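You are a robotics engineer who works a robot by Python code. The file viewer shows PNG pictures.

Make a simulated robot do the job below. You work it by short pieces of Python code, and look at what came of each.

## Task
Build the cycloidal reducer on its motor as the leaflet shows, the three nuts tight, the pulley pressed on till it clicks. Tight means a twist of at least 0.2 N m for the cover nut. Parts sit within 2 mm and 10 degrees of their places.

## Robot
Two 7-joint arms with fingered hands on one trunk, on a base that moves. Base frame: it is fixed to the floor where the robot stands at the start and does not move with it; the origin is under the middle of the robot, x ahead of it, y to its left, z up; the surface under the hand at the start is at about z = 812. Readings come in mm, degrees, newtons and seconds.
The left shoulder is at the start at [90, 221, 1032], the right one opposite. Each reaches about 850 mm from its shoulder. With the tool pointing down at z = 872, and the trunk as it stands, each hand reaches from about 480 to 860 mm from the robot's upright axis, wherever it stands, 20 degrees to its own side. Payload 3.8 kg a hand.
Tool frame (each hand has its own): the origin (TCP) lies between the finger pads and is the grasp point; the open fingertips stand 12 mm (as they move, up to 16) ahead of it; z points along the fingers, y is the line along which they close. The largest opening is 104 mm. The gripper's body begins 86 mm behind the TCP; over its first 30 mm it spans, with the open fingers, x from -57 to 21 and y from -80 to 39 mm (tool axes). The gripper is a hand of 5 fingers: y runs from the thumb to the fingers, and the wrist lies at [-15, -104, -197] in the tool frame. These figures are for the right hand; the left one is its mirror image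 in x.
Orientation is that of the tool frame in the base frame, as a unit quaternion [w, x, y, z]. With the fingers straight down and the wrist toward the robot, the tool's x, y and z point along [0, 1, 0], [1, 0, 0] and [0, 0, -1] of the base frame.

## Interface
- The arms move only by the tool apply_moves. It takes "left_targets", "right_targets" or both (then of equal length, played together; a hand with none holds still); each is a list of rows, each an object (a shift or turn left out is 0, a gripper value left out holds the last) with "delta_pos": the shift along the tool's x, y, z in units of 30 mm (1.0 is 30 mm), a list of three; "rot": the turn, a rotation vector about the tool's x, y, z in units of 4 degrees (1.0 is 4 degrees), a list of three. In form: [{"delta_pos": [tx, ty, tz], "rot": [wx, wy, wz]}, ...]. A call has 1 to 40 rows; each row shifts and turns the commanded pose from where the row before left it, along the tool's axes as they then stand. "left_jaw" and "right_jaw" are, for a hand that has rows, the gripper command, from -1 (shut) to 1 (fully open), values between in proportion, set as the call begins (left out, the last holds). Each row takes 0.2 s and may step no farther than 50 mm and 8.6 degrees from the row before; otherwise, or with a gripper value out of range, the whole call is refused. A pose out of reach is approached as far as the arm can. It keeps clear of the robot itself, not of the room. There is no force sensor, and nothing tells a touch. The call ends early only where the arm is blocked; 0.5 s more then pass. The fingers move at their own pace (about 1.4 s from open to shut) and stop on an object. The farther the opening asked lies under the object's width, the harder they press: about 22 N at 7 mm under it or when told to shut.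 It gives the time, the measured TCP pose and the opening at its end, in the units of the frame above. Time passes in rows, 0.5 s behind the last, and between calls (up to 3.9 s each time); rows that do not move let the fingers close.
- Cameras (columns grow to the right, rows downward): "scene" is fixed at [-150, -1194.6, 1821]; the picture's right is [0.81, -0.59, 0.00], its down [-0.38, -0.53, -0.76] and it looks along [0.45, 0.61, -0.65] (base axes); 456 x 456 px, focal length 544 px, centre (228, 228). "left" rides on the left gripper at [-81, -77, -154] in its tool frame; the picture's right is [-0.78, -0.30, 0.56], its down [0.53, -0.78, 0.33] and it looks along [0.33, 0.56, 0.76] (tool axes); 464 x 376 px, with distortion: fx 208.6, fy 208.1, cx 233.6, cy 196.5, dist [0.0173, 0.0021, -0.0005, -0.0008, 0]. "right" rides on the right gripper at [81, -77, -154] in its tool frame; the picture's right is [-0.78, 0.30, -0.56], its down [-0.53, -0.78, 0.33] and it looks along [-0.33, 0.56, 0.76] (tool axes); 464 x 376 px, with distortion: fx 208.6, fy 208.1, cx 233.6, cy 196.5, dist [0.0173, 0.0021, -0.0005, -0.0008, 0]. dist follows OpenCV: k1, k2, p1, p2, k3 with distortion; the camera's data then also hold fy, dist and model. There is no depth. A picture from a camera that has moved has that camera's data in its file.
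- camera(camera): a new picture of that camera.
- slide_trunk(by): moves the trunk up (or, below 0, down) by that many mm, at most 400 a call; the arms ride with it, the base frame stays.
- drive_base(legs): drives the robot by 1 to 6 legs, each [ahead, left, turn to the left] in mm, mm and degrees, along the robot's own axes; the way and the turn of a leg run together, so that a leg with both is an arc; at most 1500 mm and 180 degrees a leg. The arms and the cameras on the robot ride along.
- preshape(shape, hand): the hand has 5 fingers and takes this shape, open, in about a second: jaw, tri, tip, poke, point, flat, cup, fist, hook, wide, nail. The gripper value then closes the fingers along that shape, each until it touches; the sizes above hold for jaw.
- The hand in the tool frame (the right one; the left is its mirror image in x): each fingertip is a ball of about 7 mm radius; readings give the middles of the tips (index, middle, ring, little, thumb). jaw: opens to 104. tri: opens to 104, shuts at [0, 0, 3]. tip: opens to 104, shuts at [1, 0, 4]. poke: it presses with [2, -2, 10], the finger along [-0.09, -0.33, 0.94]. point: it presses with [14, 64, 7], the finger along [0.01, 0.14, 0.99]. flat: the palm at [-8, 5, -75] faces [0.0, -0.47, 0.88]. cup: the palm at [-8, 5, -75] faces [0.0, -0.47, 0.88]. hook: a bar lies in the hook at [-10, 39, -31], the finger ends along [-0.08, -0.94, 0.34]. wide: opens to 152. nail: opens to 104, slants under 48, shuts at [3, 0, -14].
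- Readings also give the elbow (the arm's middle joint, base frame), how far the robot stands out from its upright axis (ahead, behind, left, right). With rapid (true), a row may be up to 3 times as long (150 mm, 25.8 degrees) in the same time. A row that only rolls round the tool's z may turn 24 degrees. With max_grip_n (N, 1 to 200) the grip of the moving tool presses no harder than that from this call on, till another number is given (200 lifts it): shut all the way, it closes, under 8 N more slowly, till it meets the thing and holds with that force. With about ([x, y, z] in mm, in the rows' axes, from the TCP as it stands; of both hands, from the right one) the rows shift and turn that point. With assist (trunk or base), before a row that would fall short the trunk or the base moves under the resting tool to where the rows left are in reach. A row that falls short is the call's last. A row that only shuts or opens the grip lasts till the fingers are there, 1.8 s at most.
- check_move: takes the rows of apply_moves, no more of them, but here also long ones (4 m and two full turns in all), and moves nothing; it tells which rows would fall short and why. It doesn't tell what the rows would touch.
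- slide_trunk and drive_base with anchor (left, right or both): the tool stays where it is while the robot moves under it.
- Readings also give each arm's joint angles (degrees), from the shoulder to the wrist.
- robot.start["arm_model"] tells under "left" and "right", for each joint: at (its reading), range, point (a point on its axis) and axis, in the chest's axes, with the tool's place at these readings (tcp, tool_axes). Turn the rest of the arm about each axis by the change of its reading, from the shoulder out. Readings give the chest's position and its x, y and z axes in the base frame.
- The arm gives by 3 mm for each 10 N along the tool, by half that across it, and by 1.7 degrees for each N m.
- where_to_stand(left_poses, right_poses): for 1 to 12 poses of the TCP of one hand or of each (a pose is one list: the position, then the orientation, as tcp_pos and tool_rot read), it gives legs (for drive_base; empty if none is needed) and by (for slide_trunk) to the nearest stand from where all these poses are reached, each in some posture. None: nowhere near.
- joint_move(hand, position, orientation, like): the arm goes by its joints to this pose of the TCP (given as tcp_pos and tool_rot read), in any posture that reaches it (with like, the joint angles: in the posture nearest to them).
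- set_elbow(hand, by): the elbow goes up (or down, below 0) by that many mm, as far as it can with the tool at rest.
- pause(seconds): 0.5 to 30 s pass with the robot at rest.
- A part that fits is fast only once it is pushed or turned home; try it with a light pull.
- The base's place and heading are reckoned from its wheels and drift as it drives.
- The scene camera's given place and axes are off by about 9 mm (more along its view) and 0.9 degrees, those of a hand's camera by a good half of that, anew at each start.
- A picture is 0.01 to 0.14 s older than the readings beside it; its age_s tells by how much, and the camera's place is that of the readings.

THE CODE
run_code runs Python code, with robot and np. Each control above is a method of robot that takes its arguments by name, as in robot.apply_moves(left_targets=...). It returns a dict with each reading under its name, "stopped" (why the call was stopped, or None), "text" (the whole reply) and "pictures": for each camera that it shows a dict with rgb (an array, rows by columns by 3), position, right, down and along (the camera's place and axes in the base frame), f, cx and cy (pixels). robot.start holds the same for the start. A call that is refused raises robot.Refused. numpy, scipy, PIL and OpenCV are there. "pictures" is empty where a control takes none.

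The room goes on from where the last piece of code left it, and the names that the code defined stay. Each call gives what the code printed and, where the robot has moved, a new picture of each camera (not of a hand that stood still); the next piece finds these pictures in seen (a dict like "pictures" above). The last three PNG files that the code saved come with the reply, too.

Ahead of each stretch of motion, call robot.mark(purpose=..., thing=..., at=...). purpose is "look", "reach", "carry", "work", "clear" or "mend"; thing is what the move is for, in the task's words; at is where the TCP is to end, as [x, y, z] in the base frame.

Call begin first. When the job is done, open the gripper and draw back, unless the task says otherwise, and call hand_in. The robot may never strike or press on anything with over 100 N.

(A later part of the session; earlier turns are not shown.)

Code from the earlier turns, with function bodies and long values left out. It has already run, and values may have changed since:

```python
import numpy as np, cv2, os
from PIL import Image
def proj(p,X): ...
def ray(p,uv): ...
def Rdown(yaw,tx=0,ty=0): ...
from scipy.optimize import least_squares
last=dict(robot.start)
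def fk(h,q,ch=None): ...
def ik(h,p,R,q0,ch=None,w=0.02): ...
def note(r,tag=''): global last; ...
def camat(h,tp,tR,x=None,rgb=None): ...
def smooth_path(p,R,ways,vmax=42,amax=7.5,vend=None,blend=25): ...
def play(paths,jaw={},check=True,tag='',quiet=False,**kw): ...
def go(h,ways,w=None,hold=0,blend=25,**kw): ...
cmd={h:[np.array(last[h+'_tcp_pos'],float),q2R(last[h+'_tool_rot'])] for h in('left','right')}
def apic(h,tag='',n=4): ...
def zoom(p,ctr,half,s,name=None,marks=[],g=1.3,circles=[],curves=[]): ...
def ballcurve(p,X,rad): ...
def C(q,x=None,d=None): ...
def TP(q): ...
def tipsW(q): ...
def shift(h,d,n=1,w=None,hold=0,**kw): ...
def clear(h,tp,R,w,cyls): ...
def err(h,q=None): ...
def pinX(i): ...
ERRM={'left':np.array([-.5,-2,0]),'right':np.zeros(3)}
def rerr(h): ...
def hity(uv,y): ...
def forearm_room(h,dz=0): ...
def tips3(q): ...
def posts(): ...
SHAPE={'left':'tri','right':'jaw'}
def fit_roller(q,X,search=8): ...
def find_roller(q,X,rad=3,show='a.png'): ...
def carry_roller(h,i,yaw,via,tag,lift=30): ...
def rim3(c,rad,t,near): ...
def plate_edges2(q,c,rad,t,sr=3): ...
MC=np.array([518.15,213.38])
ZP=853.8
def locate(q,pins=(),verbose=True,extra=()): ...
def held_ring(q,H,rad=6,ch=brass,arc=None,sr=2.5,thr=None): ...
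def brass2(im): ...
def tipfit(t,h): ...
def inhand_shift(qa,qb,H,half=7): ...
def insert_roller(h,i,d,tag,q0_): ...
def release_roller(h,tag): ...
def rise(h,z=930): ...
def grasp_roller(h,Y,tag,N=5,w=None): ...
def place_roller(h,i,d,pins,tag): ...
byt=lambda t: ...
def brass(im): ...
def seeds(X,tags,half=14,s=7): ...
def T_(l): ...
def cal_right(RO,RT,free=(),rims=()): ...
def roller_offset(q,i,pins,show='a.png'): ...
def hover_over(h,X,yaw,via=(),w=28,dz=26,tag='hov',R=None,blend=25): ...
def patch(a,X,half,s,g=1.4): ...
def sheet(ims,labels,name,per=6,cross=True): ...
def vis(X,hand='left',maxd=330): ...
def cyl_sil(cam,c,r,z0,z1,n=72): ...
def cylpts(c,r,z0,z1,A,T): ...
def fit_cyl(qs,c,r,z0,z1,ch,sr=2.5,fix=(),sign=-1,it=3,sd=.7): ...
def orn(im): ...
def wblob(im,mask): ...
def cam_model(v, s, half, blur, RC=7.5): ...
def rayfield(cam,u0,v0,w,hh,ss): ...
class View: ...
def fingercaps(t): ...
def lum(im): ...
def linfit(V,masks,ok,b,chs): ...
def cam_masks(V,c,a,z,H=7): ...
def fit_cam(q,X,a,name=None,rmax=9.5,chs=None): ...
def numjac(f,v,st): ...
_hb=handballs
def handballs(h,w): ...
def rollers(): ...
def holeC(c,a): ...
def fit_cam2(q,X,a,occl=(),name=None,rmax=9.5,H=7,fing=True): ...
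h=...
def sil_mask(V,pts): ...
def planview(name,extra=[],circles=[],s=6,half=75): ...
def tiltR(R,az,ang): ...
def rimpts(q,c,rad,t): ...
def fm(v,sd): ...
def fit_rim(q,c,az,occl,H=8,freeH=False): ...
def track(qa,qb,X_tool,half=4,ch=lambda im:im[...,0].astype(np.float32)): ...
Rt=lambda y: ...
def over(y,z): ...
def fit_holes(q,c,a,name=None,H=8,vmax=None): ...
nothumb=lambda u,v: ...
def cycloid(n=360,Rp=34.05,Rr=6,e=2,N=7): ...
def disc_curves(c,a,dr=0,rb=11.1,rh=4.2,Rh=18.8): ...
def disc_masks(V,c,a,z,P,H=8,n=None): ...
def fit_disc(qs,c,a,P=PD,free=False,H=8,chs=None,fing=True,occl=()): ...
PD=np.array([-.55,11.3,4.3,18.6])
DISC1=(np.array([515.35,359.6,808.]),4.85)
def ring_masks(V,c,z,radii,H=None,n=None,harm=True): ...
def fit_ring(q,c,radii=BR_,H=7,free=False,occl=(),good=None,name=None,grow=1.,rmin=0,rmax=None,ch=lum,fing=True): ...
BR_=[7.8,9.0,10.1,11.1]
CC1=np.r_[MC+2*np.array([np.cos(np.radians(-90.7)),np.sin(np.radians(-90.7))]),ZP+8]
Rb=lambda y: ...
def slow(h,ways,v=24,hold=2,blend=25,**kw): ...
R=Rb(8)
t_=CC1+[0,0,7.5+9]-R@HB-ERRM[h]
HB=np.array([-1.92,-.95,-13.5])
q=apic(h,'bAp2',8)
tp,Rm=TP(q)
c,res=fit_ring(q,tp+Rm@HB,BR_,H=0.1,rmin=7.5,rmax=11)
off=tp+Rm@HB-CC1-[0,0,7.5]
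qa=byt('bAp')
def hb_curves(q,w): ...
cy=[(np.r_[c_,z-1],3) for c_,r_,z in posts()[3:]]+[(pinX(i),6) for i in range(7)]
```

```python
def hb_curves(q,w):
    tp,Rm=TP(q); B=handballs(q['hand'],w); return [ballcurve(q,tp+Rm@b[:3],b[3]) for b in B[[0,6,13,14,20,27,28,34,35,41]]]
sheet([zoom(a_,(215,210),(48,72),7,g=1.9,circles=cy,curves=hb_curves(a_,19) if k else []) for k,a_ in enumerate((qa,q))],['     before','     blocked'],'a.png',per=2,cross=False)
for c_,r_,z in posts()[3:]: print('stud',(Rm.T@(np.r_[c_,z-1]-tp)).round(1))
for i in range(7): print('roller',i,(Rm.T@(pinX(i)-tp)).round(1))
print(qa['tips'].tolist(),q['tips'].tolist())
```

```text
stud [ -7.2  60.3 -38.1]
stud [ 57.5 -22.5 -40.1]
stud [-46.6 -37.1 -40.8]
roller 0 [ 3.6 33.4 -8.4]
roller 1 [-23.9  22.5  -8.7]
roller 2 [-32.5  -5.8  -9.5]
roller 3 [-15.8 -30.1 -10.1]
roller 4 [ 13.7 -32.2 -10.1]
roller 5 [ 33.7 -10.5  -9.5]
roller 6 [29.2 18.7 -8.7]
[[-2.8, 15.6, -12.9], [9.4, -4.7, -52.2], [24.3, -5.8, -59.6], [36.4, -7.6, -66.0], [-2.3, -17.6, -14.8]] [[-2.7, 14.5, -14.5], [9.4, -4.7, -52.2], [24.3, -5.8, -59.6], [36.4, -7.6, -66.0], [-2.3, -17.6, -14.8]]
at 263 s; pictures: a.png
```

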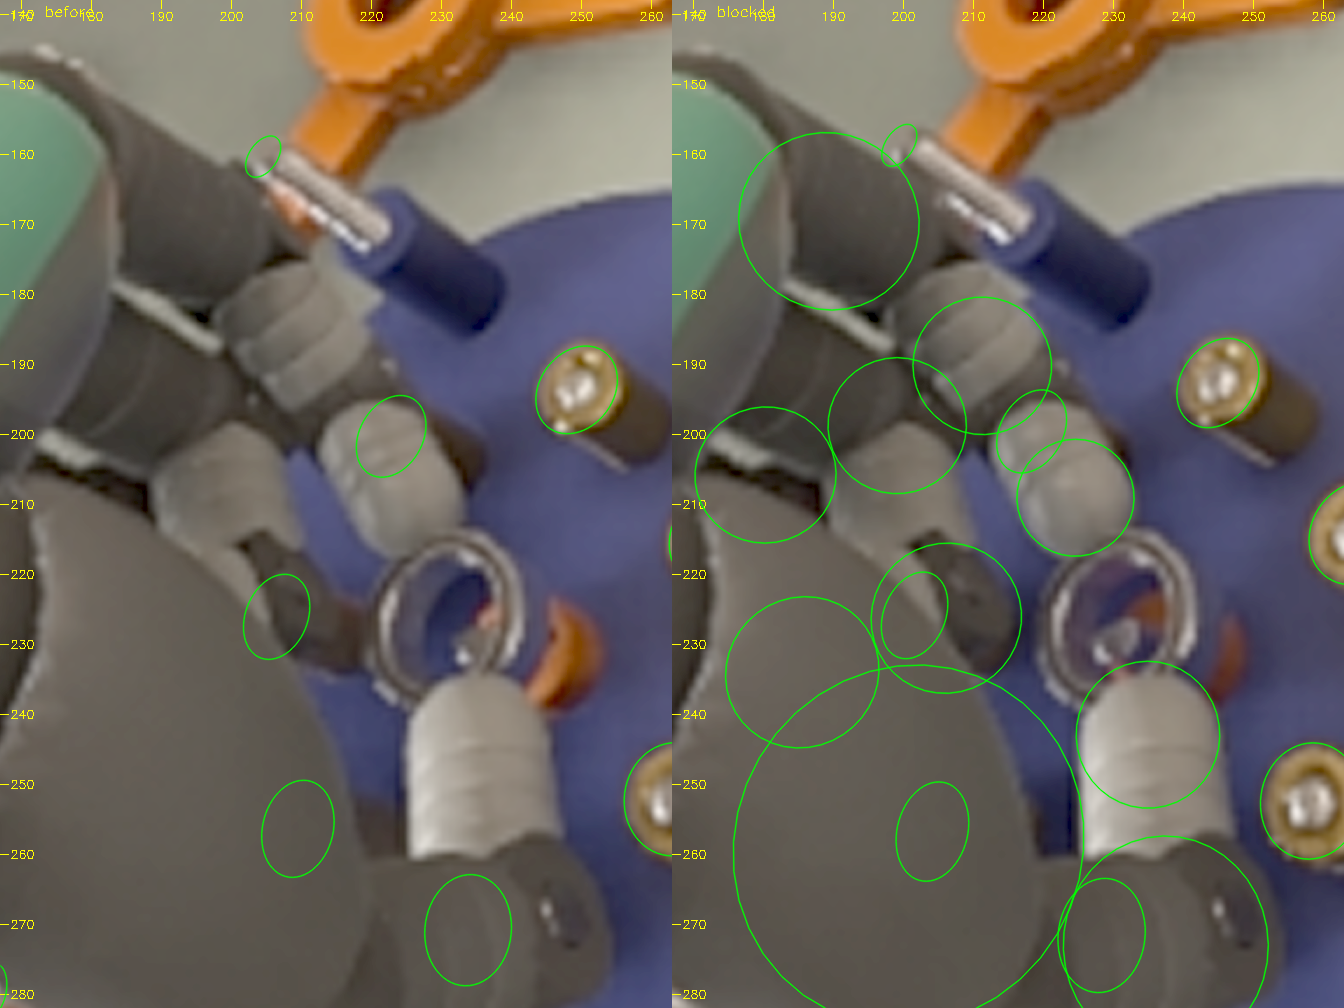

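```python
ct=camat('left',np.zeros(3),np.eye(3))
def hitx(uv,x): d=ray(ct,uv); return ct['position']+d*(x-ct['position'][0])/d[0]
for nm,uv,x in(('ball',(225,210),-2.7),('DIP',(218,195),-3),('PIP',(204,173),-3.5),('PIPb',(201,172),-3.5),('thIP',(238,271),-2),('midDIP',(206,224),10),('midPIP',(194,196),11)): print(nm,hitx(uv,x).round(1))
def handballs(h,w):
    B=[]
    def cap(a,b,ra,rb):
        for t in np.linspace(0,1,7): B.append(np.r_[np.array(a)*(1-t)+np.array(b)*t,ra*(1-t)+rb*t])
    u=w/2+7
    if SHAPE[h]!='nail' or w>48: return np.vstack([_hb(h,w),np.array([[x*(1 if h=='left' else -1),y,z,9] for x,y,z in((28,33,-37),(43,31,-40))])])
    cap((-2.5,u,-13.7),(-3,u+14,-22),7.3,8.2); cap((-3,u+14,-22),(-3.5,u*.7+38,-38),8.2,9.5); cap((-3.5,u*.7+38,-38),(-4,45,-75),9.5,10)
    cap((-2.5,-u,-15),(-2,-u-23,-24),8,9.5); cap((-2,-u-23,-24),(-3,-u-18,-60),10,14)
    for x,z in((10,-29),(27,-36),(42,-41)): cap((x,2,z),(x,32,z),8.5,9)
    B=np.array(B)
    if h=='right': B[:,0]*=-1
    return B
for y in(-98,-94,-90,-46,-42,-38,8,12,14,16,18,56,60):
    R=Rb(y); print(y,[round(float(clear(h,CC1+[0,0,7.5+dz]-R@HB,R,19,rollers())),1) for dz in(4,2,0)],[round(float(clear(h,CC1+[0,0,7.5+dz]-R@HB,R,w,posts())),1) for dz,w in((4.3,19),(1,19),(2,26))])
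```

```text
ball [ -2.7  15.2 -13.9]
DIP [ -3.   30.  -18.2]
PIP [ -3.5  49.4 -31.3]
PIPb [ -3.5  48.  -35.7]
thIP [ -2.  -39.3 -22.6]
midDIP [ 10.    4.2 -28.5]
midPIP [ 11.   31.6 -34. ]
-98 [0.8, -0.8, -2.6] [9.0, 9.0, 9.0]
-94 [0.5, -1.1, -3.0] [7.2, 7.2, 7.2]
-90 [0.3, -1.3, -3.2] [5.9, 5.9, 5.9]
-46 [1.5, -0.2, -1.8] [-3.6, -3.6, -3.6]
-42 [1.1, -0.7, -2.4] [-0.5, -0.5, -0.5]
-38 [0.8, -0.9, -2.7] [3.0, 3.0, 3.0]
8 [2.0, 0.4, -1.3] [-1.1, -1.1, -3.2]
12 [1.7, -0.0, -1.7] [0.8, 0.8, -0.8]
14 [1.6, -0.1, -1.8] [2.1, 2.1, 0.6]
16 [1.5, -0.2, -1.9] [3.4, 3.4, 2.2]
18 [1.2, -0.5, -2.2] [4.9, 4.9, 3.9]
56 [2.4, 0.8, -0.5] [-0.1, -0.2, -0.2]
60 [2.5, 0.7, -1.0] [-2.3, -2.4, -2.4]
at 263 s; pictures: none, as the robot has not moved
```

```python
p0,R0_=cmd[h]; R=Rb(15); Bc=CC1+[0,0,7.5]; e=np.array([-.7,-.8,.8])
path=[(Bc+[0,0,6.5]-R0_@HB-e,R0_),(Bc+[0,0,6.5]-Rb(12)@HB-e,Rb(12)),(Bc+[0,0,5.5]-R@HB-e,R),(Bc+[0,0,3.2]-R@HB-e,R),(Bc+[0,0,3.2]-R@HB-e,R)]
play({h:path},check=False)
q=apic(h,'bAp3',8); locate(q); tp,Rm=TP(q); c,res=fit_ring(q,tp+Rm@HB,BR_,H=0.1,rmin=7.5,rmax=11); off=tp+Rm@HB-Bc; print(res,(Rm.T@(c-tp)).round(2),q['tips'][[0,4]].tolist(),'off',off.round(2))
zoom(q,(225,205),(45,55),8,'a.png',g=1.7,circles=[(c,9.55),(CC1,7.5)]);
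```

```text
left tcp [518.8 214.1 860.3] err [-0.7 -0.2  2.1] roterr [ 0.09 -0.46 -0.14] w 17.4 elbow [172.1, 424.3, 1076.9] q [ 130   70 -112  130   61  -70   71]
locate [ 0.33 -0.12  0.66 -0.04 -0.04  0.  ] rim pts 92 med 0.15 pins []
6.953847470770609 [ -2.1   -1.15 -13.51] [[-2.7, 14.5, -14.5], [-2.3, -17.6, -14.8]] off [0.49 0.27 4.86]
at 264 s; pictures: scene, left, a.png
```

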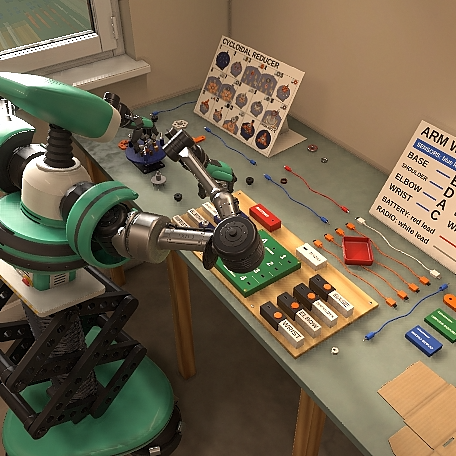

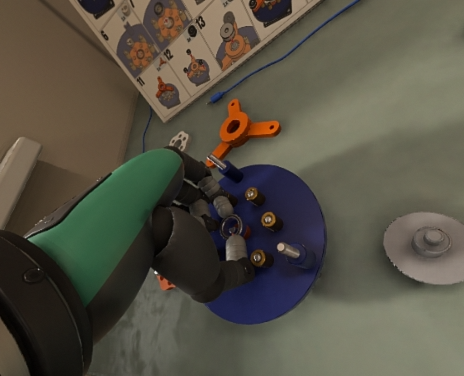

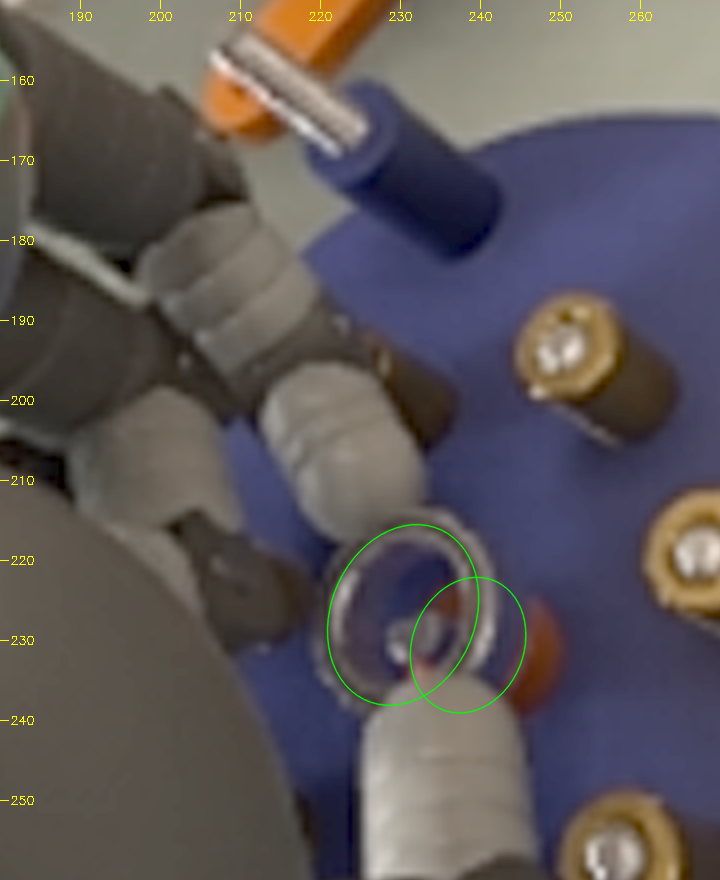

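```python
robot.mark(purpose='clear',thing='grey bearing',at=[float(v) for v in cmd[h][0]+[0,0,12]])
p0,R=cmd[h]
play({h:[(p0,R),(p0,R),(p0,R),(p0+[0,0,5],R),(p0+[0,0,12],R)]},jaw={h:26},check=False)
q=apic(h,'bArel',8); locate(q)
Xs=CC1-[0,0,.5]; c,res=fit_ring(q,Xs,BR_,H=7); print(res,(c-Xs).round(2))
zoom(q,Xs,26,16,'a.png',g=1.7,circles=[(Xs,9.55),(CC1,7.5)]);
```

```text
left tcp [519.9 214.  872.5] err [ 0.4 -0.3  2.3] roterr [ 0.21 -0.12 -0.04] w 26.8 elbow [171.3, 426.2, 1081.3] q [ 131   70 -110  130   63  -71   70]
locate [-0.61 -0.47 -0.15 -0.03 -0.05  0.  ] rim pts 93 med 0.13 pins []
12.236715199249186 [1.28 0.89 0.  ]
at 266 s; pictures: scene, left, a.png
```

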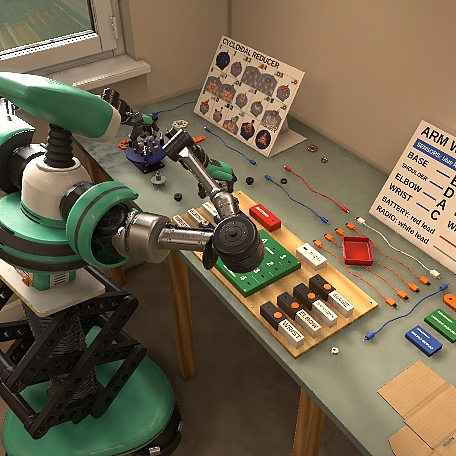

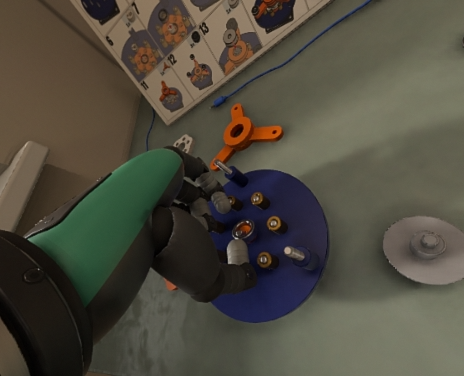

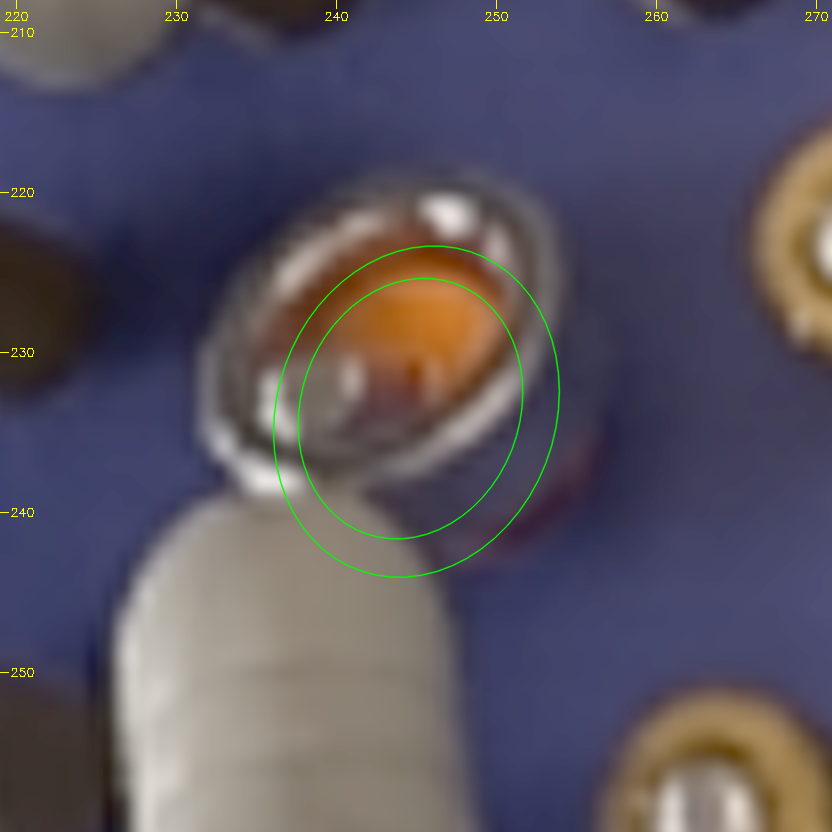

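```python
def tilted_circ(c,n,r,k=60):
    n=n/np.linalg.norm(n); e1=np.cross([0,1,0],n); e1/=np.linalg.norm(e1); e2=np.cross(n,e1); a=np.linspace(0,2*np.pi,k)
    return c+r*(np.outer(np.cos(a),e1)+np.outer(np.sin(a),e2))
def ring_masks3(V,c,n,radii,H):
    n=n/np.linalg.norm(n); t=((c-V.o)@n)/(V.D@n); P_=V.o+t[...,None]*V.D-c; r=np.linalg.norm(P_,axis=-1)+1e-6; X,Y=P_[...,0],P_[...,1]
    cs=[V.st(k-r) for k in radii]; out=[cs[0],cs[0]*X/8,cs[0]*Y/8]
    for i in range(1,len(radii)):
        m=cs[i]-cs[i-1]; out.append(m)
        if i!=2: out+=[m*X/r,m*Y/r,m*(X*X-Y*Y)/r**2,m*X*Y/r**2]
    return out,r
def fit_tilt(q,c0,n0,radii=BR_,H=7.5,axis=None,name=None,grow=1.):
    V=View(q,c0,16); occ=V.fingers(grow); g=np.sqrt(lum(V.im))*10; v=np.r_[c0,n0[:2]]; b=.55 if q['hand']=='left' else .95
    N=lambda v:np.r_[v[3:5],np.sqrt(max(1-v[3]**2-v[4]**2,.1))]
    for it in range(3):
        _,r=ring_masks3(V,v[:3],N(v),radii,H); ok=(V.down((r>radii[0]-.3)&(r<radii[-1]+1),.3)>.5)&~occ
        def f(v):
            o=linfit(V,ring_masks3(V,v[:3],N(v),radii,H)[0],ok,b,[g])
            return np.r_[o,((v[:3]-H*N(v))[:2]-axis[:2])*4] if axis is not None else o
        s=least_squares(f,v,x_scale=[1,1,1,.1,.1],jac=lambda v:numjac(f,v,[.1,.1,.1,.01,.01]),loss='soft_l1',f_scale=4,max_nfev=20); v=s.x
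    n=N(v)
    if name: zoom(q,v[:3],24,17,name,g=1.7,curves=[tilted_circ(v[:3],n,9.55),tilted_circ(v[:3]-H*n,n,11)])
    return v[:3],n,np.sqrt(np.mean(s.fun**2))
n0=np.array([.33,0,.94]); c0=CC1+[0,0,-2.5]+7.5*n0; print(proj(C(q),c0))
c,n,res=fit_tilt(q,c0,n0,axis=CC1,name='a.png'); print((c-CC1).round(2),np.degrees(np.arccos(n[2])).round(1),np.degrees(np.arctan2(n[1],n[0])).round(1),res,(c-7.5*n-CC1).round(2))
```

```text
[241.57690868 229.65520133]
[ 2.77 -1.77  5.91] 23.3 -10.9 10.922896080983094 [-0.15 -1.21 -0.98]
at 266 s; pictures: a.png
```

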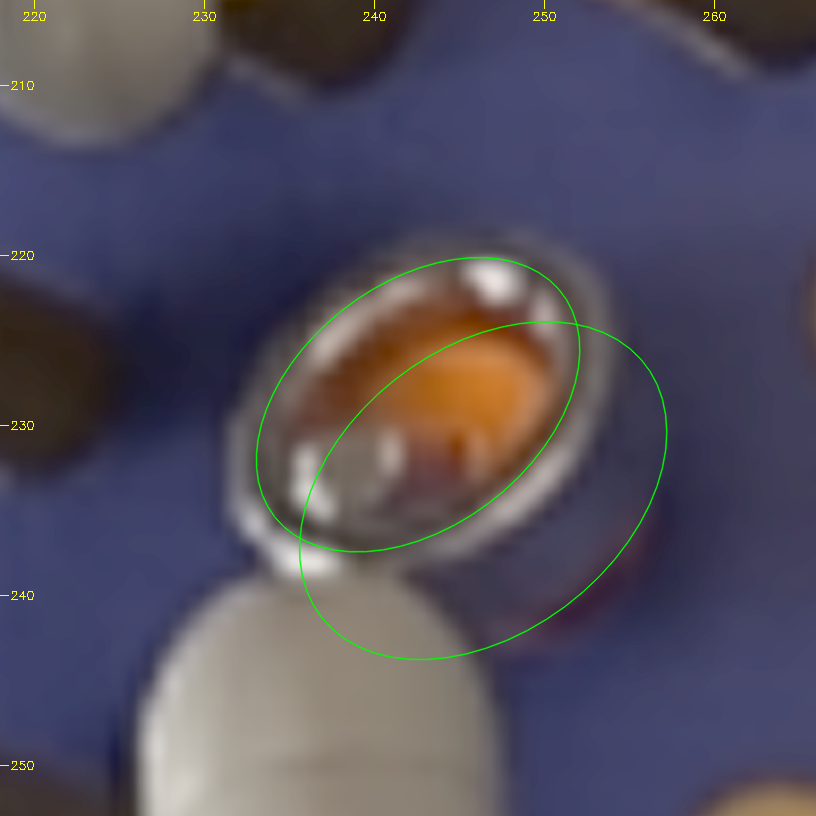

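```python
R=cmd[h][1]; THn=np.array([-2.3,-11.3,-15.]); T0=CC1+[-6.6,.3,17.0]; e=np.array([-.3,-.5,1.2])
t_=T0+[0,0,5]-R@THn-e
robot.mark(purpose='work',thing='grey bearing',at=[float(v) for v in t_-[4,0,8]])
p0=cmd[h][0]; print(t_-p0)
play({h:[(p0+(t_-p0)*k+[0,0,1.5*np.sin(np.pi*k)],R) for k in(.3,.6,.85,1,1)]},jaw={h:6},check=False,max_grip_n=6)
q=apic(h,'bAn',6); locate(q); tp,Rm=TP(q); th=tp+Rm@q['tips'][4]; print(q['tips'][[0,4]].tolist(),(th-T0).round(2))
zoom(q,c,30,14,'a.png',g=1.7,marks=tipsW(q),curves=[tilted_circ(c,n,9.55)]);
```

```text
[ 2.92274502  3.05219646 -2.41913914]
left tcp [521.8 217.8 868.3] err [-0.6  0.4  0.5] roterr [ 0.05 -0.14 -0.05] w 7.9 elbow [169.0, 424.1, 1078.7] q [ 131   70 -110  129   63  -71   69]
locate [ 0.5  -0.74  0.3  -0.05 -0.05  0.  ] rim pts 100 med 0.15 pins []
[[-3.6, 8.7, -14.2], [-1.3, -11.2, -15.4]] [0.2  1.62 4.54]
at 268 s; pictures: scene, left, a.png
```

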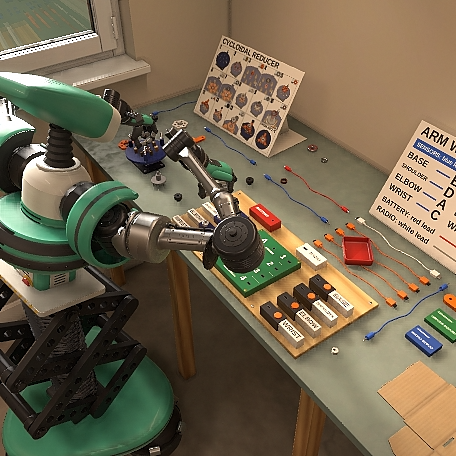

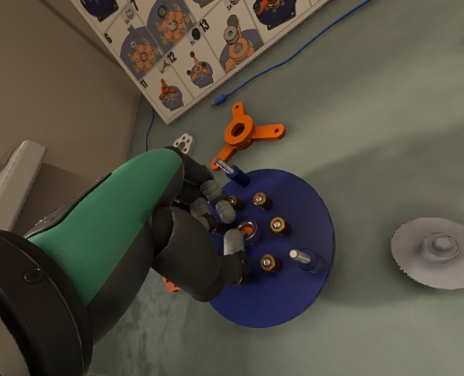

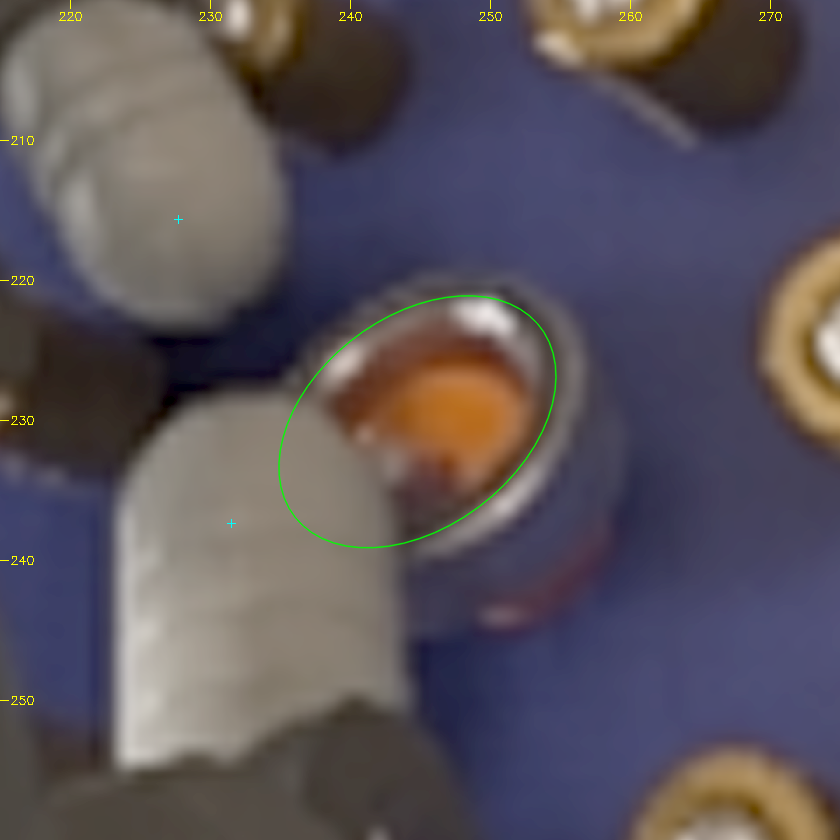

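```python
p0,R=cmd[h]; p1=p0+[0,-1.2,-5.6]
path=[(p0+[0,-1,-3],R),(p1,R),(p1+[-1.5,.2,-.8],R),(p1+[-3,.4,-1.8],R),(p1+[-4.5,.5,-3],R),(p1+[-4.5,.5,-3],R)]
play({h:path},check=False)
q=apic(h,'bAn2',6); locate(q); tp,Rm=TP(q); th=tp+Rm@q['tips'][4]; print(q['tips'][[0,4]].tolist(),(th-T0).round(2))
zoom(q,Xs,30,14,'a.png',g=1.7,marks=tipsW(q),circles=[(Xs,9.55)]);
```

```text
left tcp [517.8 216.  861.6] err [-0.1 -0.7  2.4] roterr [ 0.14 -0.21  0.05] w 6.9 elbow [168.1, 423.2, 1078.5] q [ 130   70 -111  130   61  -70   70]
locate [ 0.74  0.13 -0.23 -0.1  -0.05  0.  ] rim pts 95 med 0.17 pins []
[[-3.5, 10.2, -13.8], [-1.6, -10.5, -15.5]] [-3.35  0.37 -2.51]
at 269 s; pictures: scene, left, a.png
```

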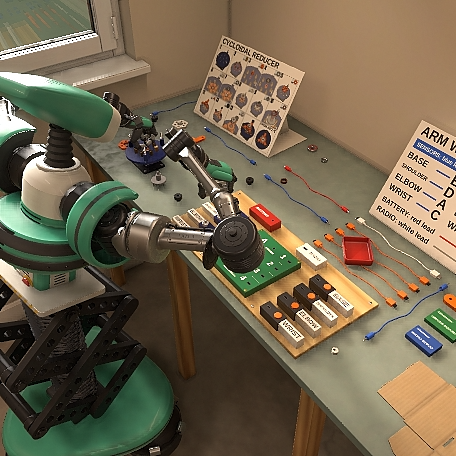

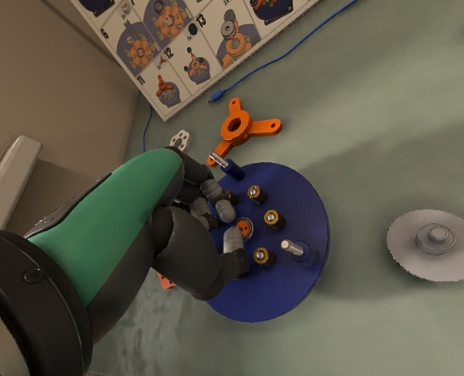

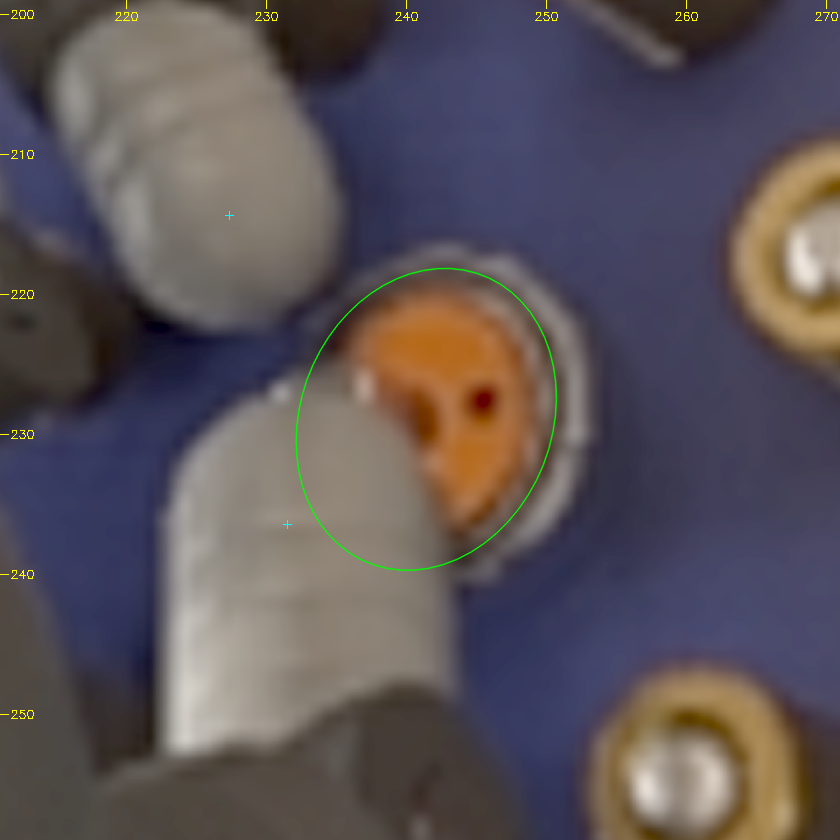

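```python
XD,aD=DISC1; yD=aD-60; Rd=lambda y,t=2.0:tiltR(Rdown(y),y+180,t)
q0=np.array(last['left_joint angles'])
for P_,R_ in((np.r_[MC,915],Rdown(5)),(np.r_[XD[:2],900],Rd(yD)),(np.r_[XD[:2],814],Rd(yD)),(np.r_[MC,880],Rd(-90.7))):
    q0,e_,el=ik(h,P_,R_,q0); print(q0.round(),round(e_,1),el.round(),fk(h,q0)[2][5].round())
robot.mark(purpose='reach',thing='orange disc',at=[float(XD[0]),float(XD[1]),814.])
t_=np.r_[XD[:2],842]-ERRM[h]
r=go(h,rise(h,912)+[(np.array([518,300,920.]),Rdown(-15)),(np.r_[t_[:2],895],Rd(yD+8)),(t_,Rd(yD),25)],w=45,blend=20)
note(robot.preshape(shape='tri',hand=h)); SHAPE[h]='tri'
q=apic(h,'d1hov',4); v,res=fit_disc([q],XD,aD,PD); print(v,res,err(h),q['tips'].tolist())
zoom(q,XD,50,8,'a.png',curves=disc_curves(np.r_[v[:2],808],v[2],*PD),marks=tips3(q));
```

```text
[ 135.   72. -106.  127.   75.  -70.   53.] 0.0 [ 158.  426. 1084.] [ 413.  219. 1112.]
[120.  77. -97.  88. 125. -74. -57.] 0.0 [ 138.  433. 1053.] [ 464.  459. 1093.]
[ 112.   78. -101.   89.  126.  -64.  -64.] 0.0 [ 137.  434. 1038.] [ 464.  459. 1007.]
[116.  61. -97.  92. 132. -79. -73.] 0.0 [ 217.  410. 1060.] [ 535.  324. 1073.]
left tcp [515.5 362.7 843.7] err [-0.4  2.1  1.7] roterr [0.03 0.16 0.06] w 45.5 elbow [135.8, 432.5, 1052.8] q [ 123   78 -109   89  128  -67  -63]
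[514.60237425 359.5945756    4.97522474] 7.892563196888717 [0.07491877 1.15391085 1.97651392] [[-7.3, 58.9, 2.7], [9.0, 51.4, 5.0], [24.5, -6.8, -55.4], [36.1, -8.0, -62.0], [-1.3, -57.7, 2.6]]
at 274 s; pictures: scene, left, a.png
```

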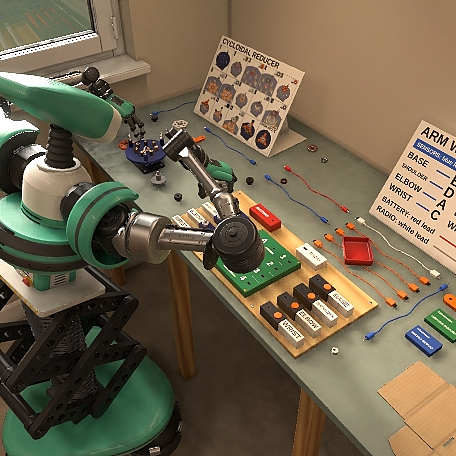

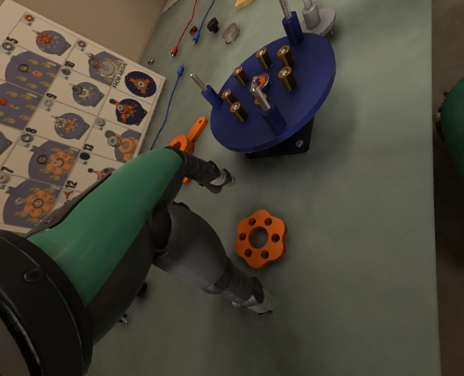

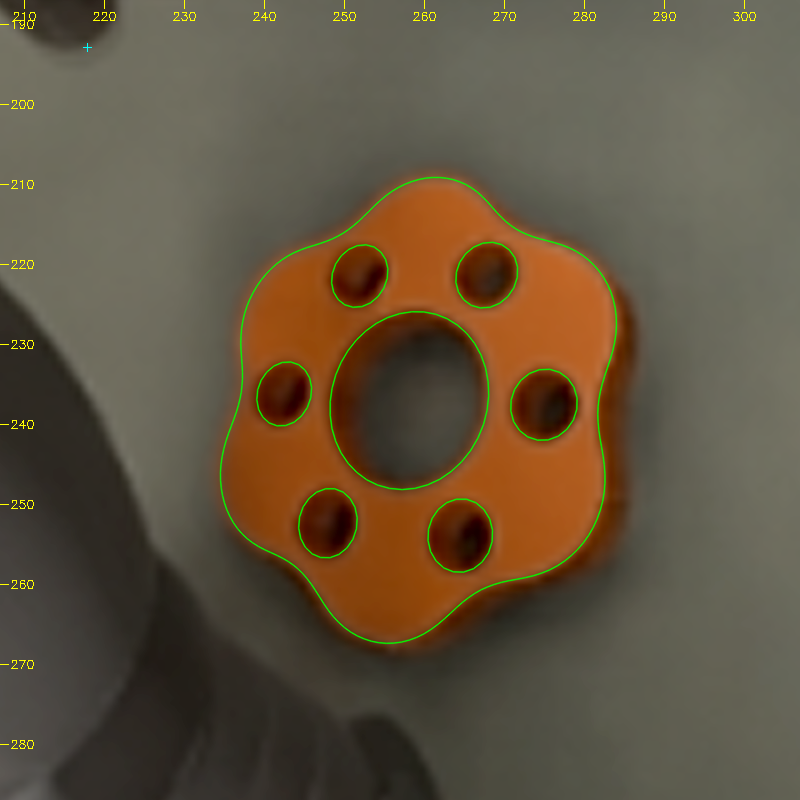

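```python
XD=np.r_[v[:2],808.5]; aD=v[2]; yD=aD-60; R=Rd(yD); e=np.array([0,.8,1.])
tgt=np.r_[(XD-R@np.array([0,-.6,6]))[:2],817.5]-e; p0=cmd[h][0]
play({h:[(p0+(tgt-p0)*k,R) for k in(.1,.35,.65,.9,1,1)]},jaw={h:61},check=False,max_grip_n=6)
q=apic(h,'d1g',4); v,res=fit_disc([q],XD,aD,PD); tp,Rm=TP(q); c=np.r_[v[:2],XD[2]]; print(v,res,(Rm.T@(c-tp)).round(2),tp,q['tips'][[0,1,4]].tolist(),[x[2].round(1) for x in tips3(q)])
zoom(q,XD,50,8,'a.png',curves=disc_curves(c,v[2],*PD),marks=tips3(q));
```

```text
left tcp [514.9 358.5 817.2] err [0.1 0.  0.7] roterr [-0.08  0.12  0.04] w 61.3 elbow [134.7, 433.4, 1045.6] q [ 120   78 -110   90  128  -63  -64]
[513.98047233 359.20842364   4.97573368] 12.889689338979787 [ 0.41 -1.46  8.74] [514.32704708 358.04445978 817.28757224] [[-8.2, 37.6, 4.7], [9.3, 38.3, 4.0], [0.0, -38.5, 3.3]] [np.float64(813.9), np.float64(814.6), np.float64(812.6)]
at 275 s; pictures: scene, left, a.png
```

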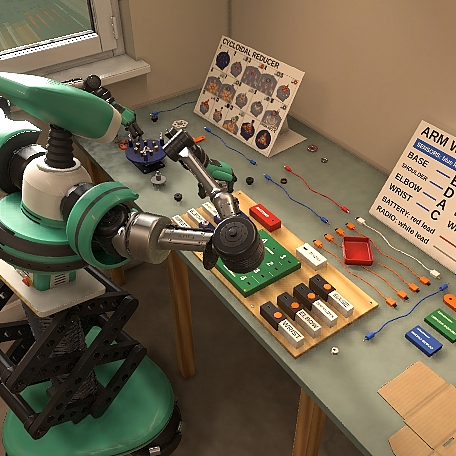

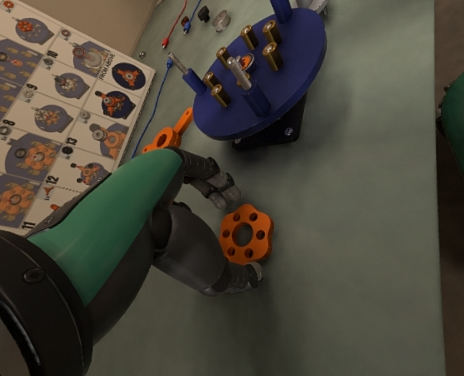

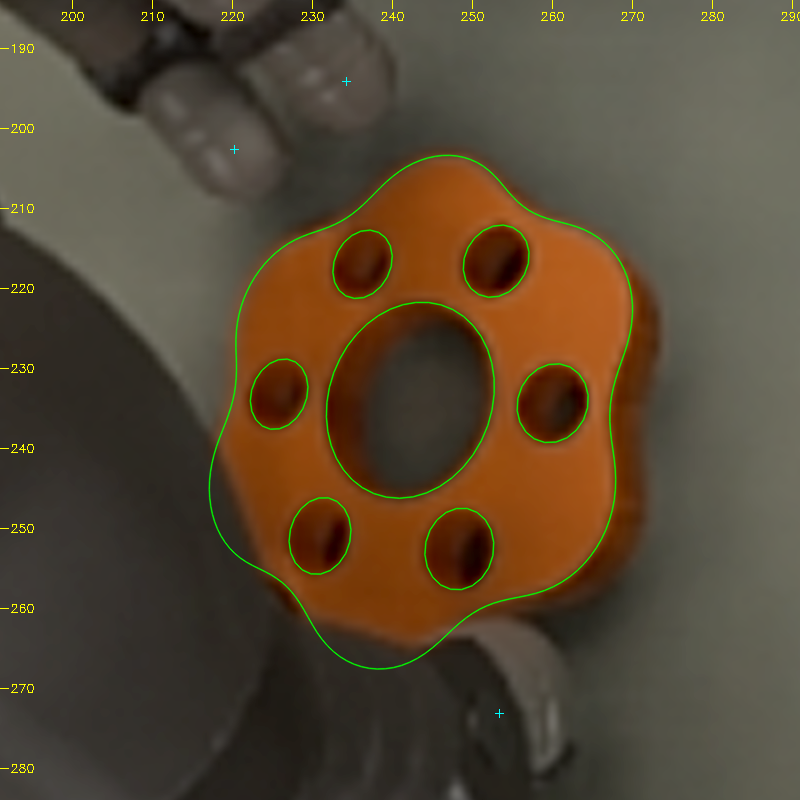

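```python
p0,_=cmd[h]; TILT=1.2; R=Rd(yD,TILT); d=R@np.array([.2,-.6,0])
play({h:[(p0+d+[0,0,-2.5],R),(p0+d+[0,0,-4.8],R)]},check=False)
shift(h,(0,0,0),w=0,hold=5,max_grip_n=2.5)
def handmask(u,v): return (u>218+np.clip(v-236,0,30)*.55)&(v<260)
def fit_disc(qs,c,a,P=PD,H=8,ch=lambda im:im[...,0]-im[...,2]*.5,fing=True,occl=(),good=None,tilt=False,rmax=34):
    q=qs[0]; V=View(q,np.array(c,float),34,2); ok=V.down(V.cyl(c,rmax,c[2]-H,c[2]),.3)>.5
    if fing: ok&=~V.fingers()
    if good: ok&=good(*np.meshgrid(np.arange(V.w)+V.u0,np.arange(V.h)+V.v0))
    for c_,r_,z0,z1 in occl: ok&=~(V.down(V.cyl(c_,r_,z0,z1),.3)>.1)
    g=ch(V.im); b=.6 if q['hand']=='left' else 1.
    def f(v):
        n=np.r_[v[3:5],1] if tilt else None
        return linfit(V,disc_masks(V,v[:2],v[2],v[5] if tilt else c[2],P,H,n),ok,b,[g])
    v=np.r_[c[:2],a,0,0,c[2]] if tilt else np.r_[c[:2],a]
    r=least_squares(f,v,x_scale=[1,1,2,.03,.03,1][:len(v)],jac=lambda v:numjac(f,v,[.15,.15,.4,.005,.005,.15]),loss='soft_l1',f_scale=6,max_nfev=15); return r.x,np.sqrt(np.mean(r.fun**2))
qh=apic(h,'d1h',4); v,res=fit_disc([qh],c,aD,good=handmask); tp,Rm=TP(qh); c=np.r_[v[:2],XD[2]]; HD=Rm.T@(c-tp); print(v,res,HD.round(2),tp,qh['tips'][[0,1,4]].tolist(),[x[2].round(1) for x in tips3(qh)])
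zoom(qh,XD,50,8,'a.png',curves=disc_curves(c,v[2],*PD),marks=tips3(qh));
```

```text
left tcp [514.4 357.3 812.8] err [-0.2 -1.8  1.1] roterr [ 0.06 -0.2  -0.06] w 61.2 elbow [135.4, 432.8, 1044.6] q [ 120   78 -110   90  127  -63  -64]
left tcp [514.4 357.4 812.7] err [-0.2 -1.7  1. ] roterr [ 0.21 -0.28  0.05] w 48.3 elbow [135.4, 432.8, 1044.6] q [ 120   78 -110   90  127  -63  -64]
[513.39240875 359.97656003   5.2853577 ] 9.751554060843345 [ 0.3  -2.41  3.93] [514.46648504 357.88685649 812.47574803] [[-9.0, 31.3, 4.4], [8.7, 30.9, 4.2], [1.1, -34.2, 2.2]] [np.float64(808.7), np.float64(809.0), np.float64(809.6)]
at 278 s; pictures: scene, left, a.png
```

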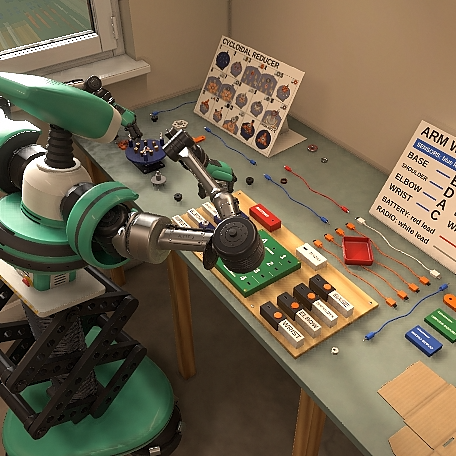

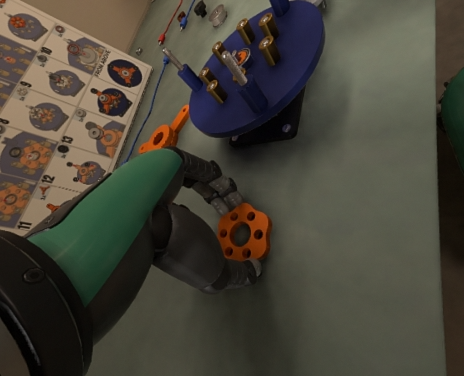

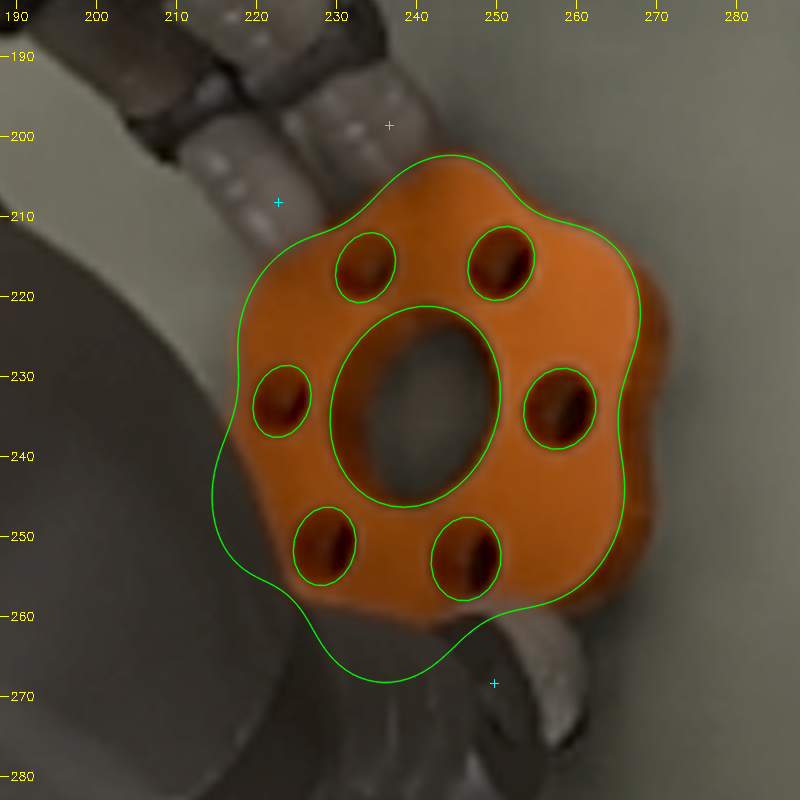

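```python
robot.mark(purpose='carry',thing='orange disc',at=[float(MC[0]),float(MC[1]),879.])
p0,R=cmd[h]; play({h:[(p0+[0,0,z],R) for z in(3,8,14)]},check=False)
q=apic(h,'d1u',4); tp,Rm=TP(q); v,res=fit_disc([q],tp+Rm@HD,aD,good=handmask); c=np.r_[v[:2],(tp+Rm@HD)[2]]; print(v,res,(Rm.T@(c-tp)).round(2),q['tips'][[0,1,4]].tolist())
for a_ in(qh,q):
    t2,R2=TP(a_); v2,res=fit_disc([a_],t2+R2@HD,aD,good=handmask,tilt=True); print((R2.T@(np.r_[v2[:2],v2[5]]-t2)).round(2),v2[2].round(2),np.degrees(v2[3:5]).round(2),res)
zoom(q,c,50,8,'a.png',curves=disc_curves(c,v[2],*PD),marks=tips3(q));
```

```text
left tcp [512.1 357.3 825.2] err [-2.5 -1.8 -0.5] roterr [ 0.06 -0.2   0.05] w 48.2 elbow [135.2, 433.7, 1047.5] q [ 121   78 -108   90  126  -64  -63]
[511.46291995 359.83579129   5.20569488] 10.49822774043818 [ 0.1  -2.35  3.93] [[-9.0, 31.3, 4.4], [8.7, 30.9, 4.2], [1.1, -34.2, 2.2]]
[ 0.18 -2.63  3.49] 5.63 [-0.08 -1.09] 9.654094741829592
[-0.17 -2.7   3.32] 5.37 [ 0.5  -0.57] 10.455027111032102
at 279 s; pictures: scene, left, a.png
```

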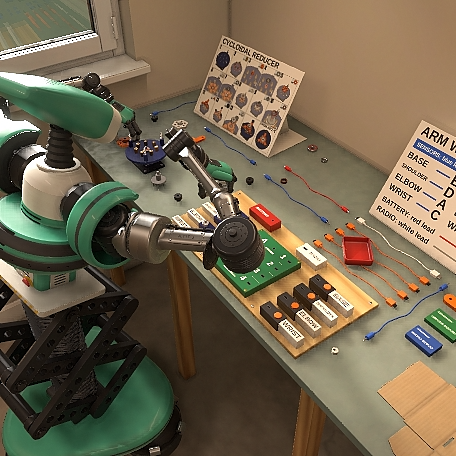

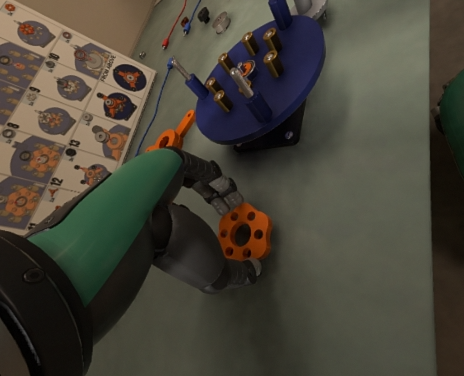

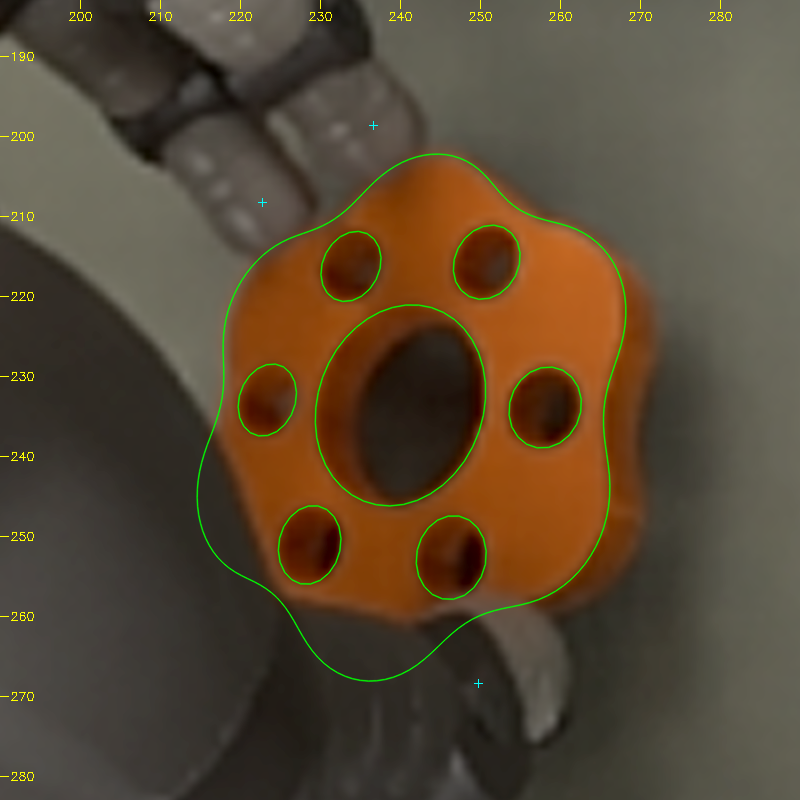

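```python
HD=np.array([.1,-2.38,3.9]); A_d=5.25-60-yD
y2=-90.7-A_d; R=Rd(y2,TILT); D1=CC1+[0,0,16]   # disc top when its underside is level with the rollers' tops
e=np.array([-.6,-.6,.5]); t_=D1+[0,0,5]-R@HD-e
print([round(float(clear(h,D1+[0,0,dz]-R@HD,R,52,rollers())),1) for dz in(2,0,-2,-3,-4)],round(float(clear(h,D1+[0,0,-3]-R@HD,R,62,posts())),1))
slow(h,[(np.array([514,356,880.]),Rd(yD-5,TILT)),(np.array([520,330,921.]),Rd(-68,TILT)),(np.r_[t_[:2],921],R),(t_,R,12)],blend=18)
def disc_off(tag,tgt,ang,name='a.png',ch=None):
    q=apic(h,tag,6); locate(q); tp,Rm=TP(q); kw={} if ch is None else dict(ch=ch)
    v,res=fit_disc([q],tp+Rm@HD,ang,good=handmask,**kw); c=np.r_[v[:2],(tp+Rm@HD)[2]]
    print('angle',round(v[2],2),'res',round(res,1),'in tool',(Rm.T@(c-tp)).round(2),'off',(c-tgt).round(2),q['tips'][[0,1,4]].tolist())
    zoom(q,c,56,8,name,g=1.5,curves=disc_curves(c,v[2],*PD),circles=[(pinX(i),6) for i in range(7)]); return q,c,v[2]
q,c,a=disc_off('d1p',D1,-90.7)
```

```text
[1.7, 0.2, -0.5, -0.5, -1.3] 6.8
left tcp [517.2 210.9 886. ] err [-1.4  1.2 -0.2] roterr [-0.06 -0.01 -0.06] w 0.0 elbow [216.8, 407.8, 1075.8] q [ 123   60 -104   92  135  -78  -74]
locate [-0.28 -0.2   0.27  0.1   0.07  0.  ] rim pts 95 med 0.16 pins []
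angle -73.48 res 32.9 in tool [-5.34 -6.98  3.82] off [-5.6   5.74  3.53] [[-8.0, 3.0, 4.4], [8.6, 3.7, 2.2], [-0.5, -6.4, 2.9]]
at 283 s; pictures: scene, left, a.png
```

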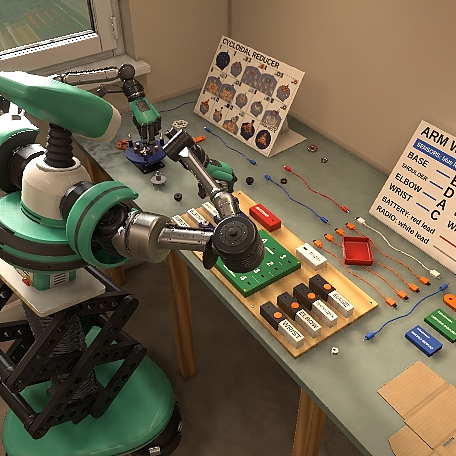

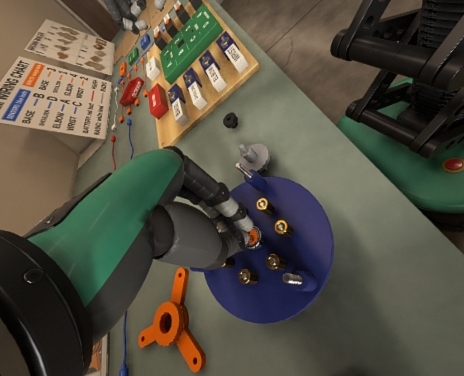

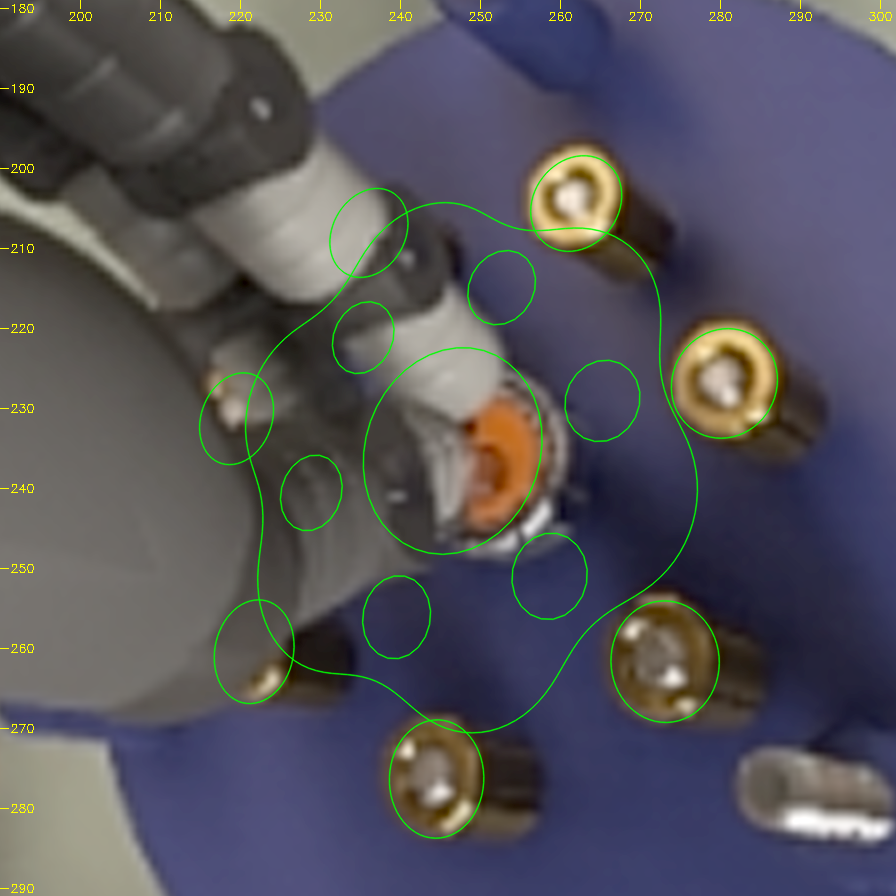

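```python
sc=apic('scene',n=8)
zoom(sc,np.array([515,360,805.]),30,14,'a.png',g=1.4,circles=[(np.array([515,360,808.]),29)])
print(proj(sc,np.array([515,360,808.])))
Image.fromarray(cv2.resize(q['rgb'][250:,200:],None,fx=4,fy=4,interpolation=cv2.INTER_CUBIC)).save('b.png'); print(proj(C(q),np.array([515,360,808.])))
```

```text
[125.99512162 143.1607168 ]
[361.32565579 431.01807417]
at 283 s; pictures: a.png, b.png
```

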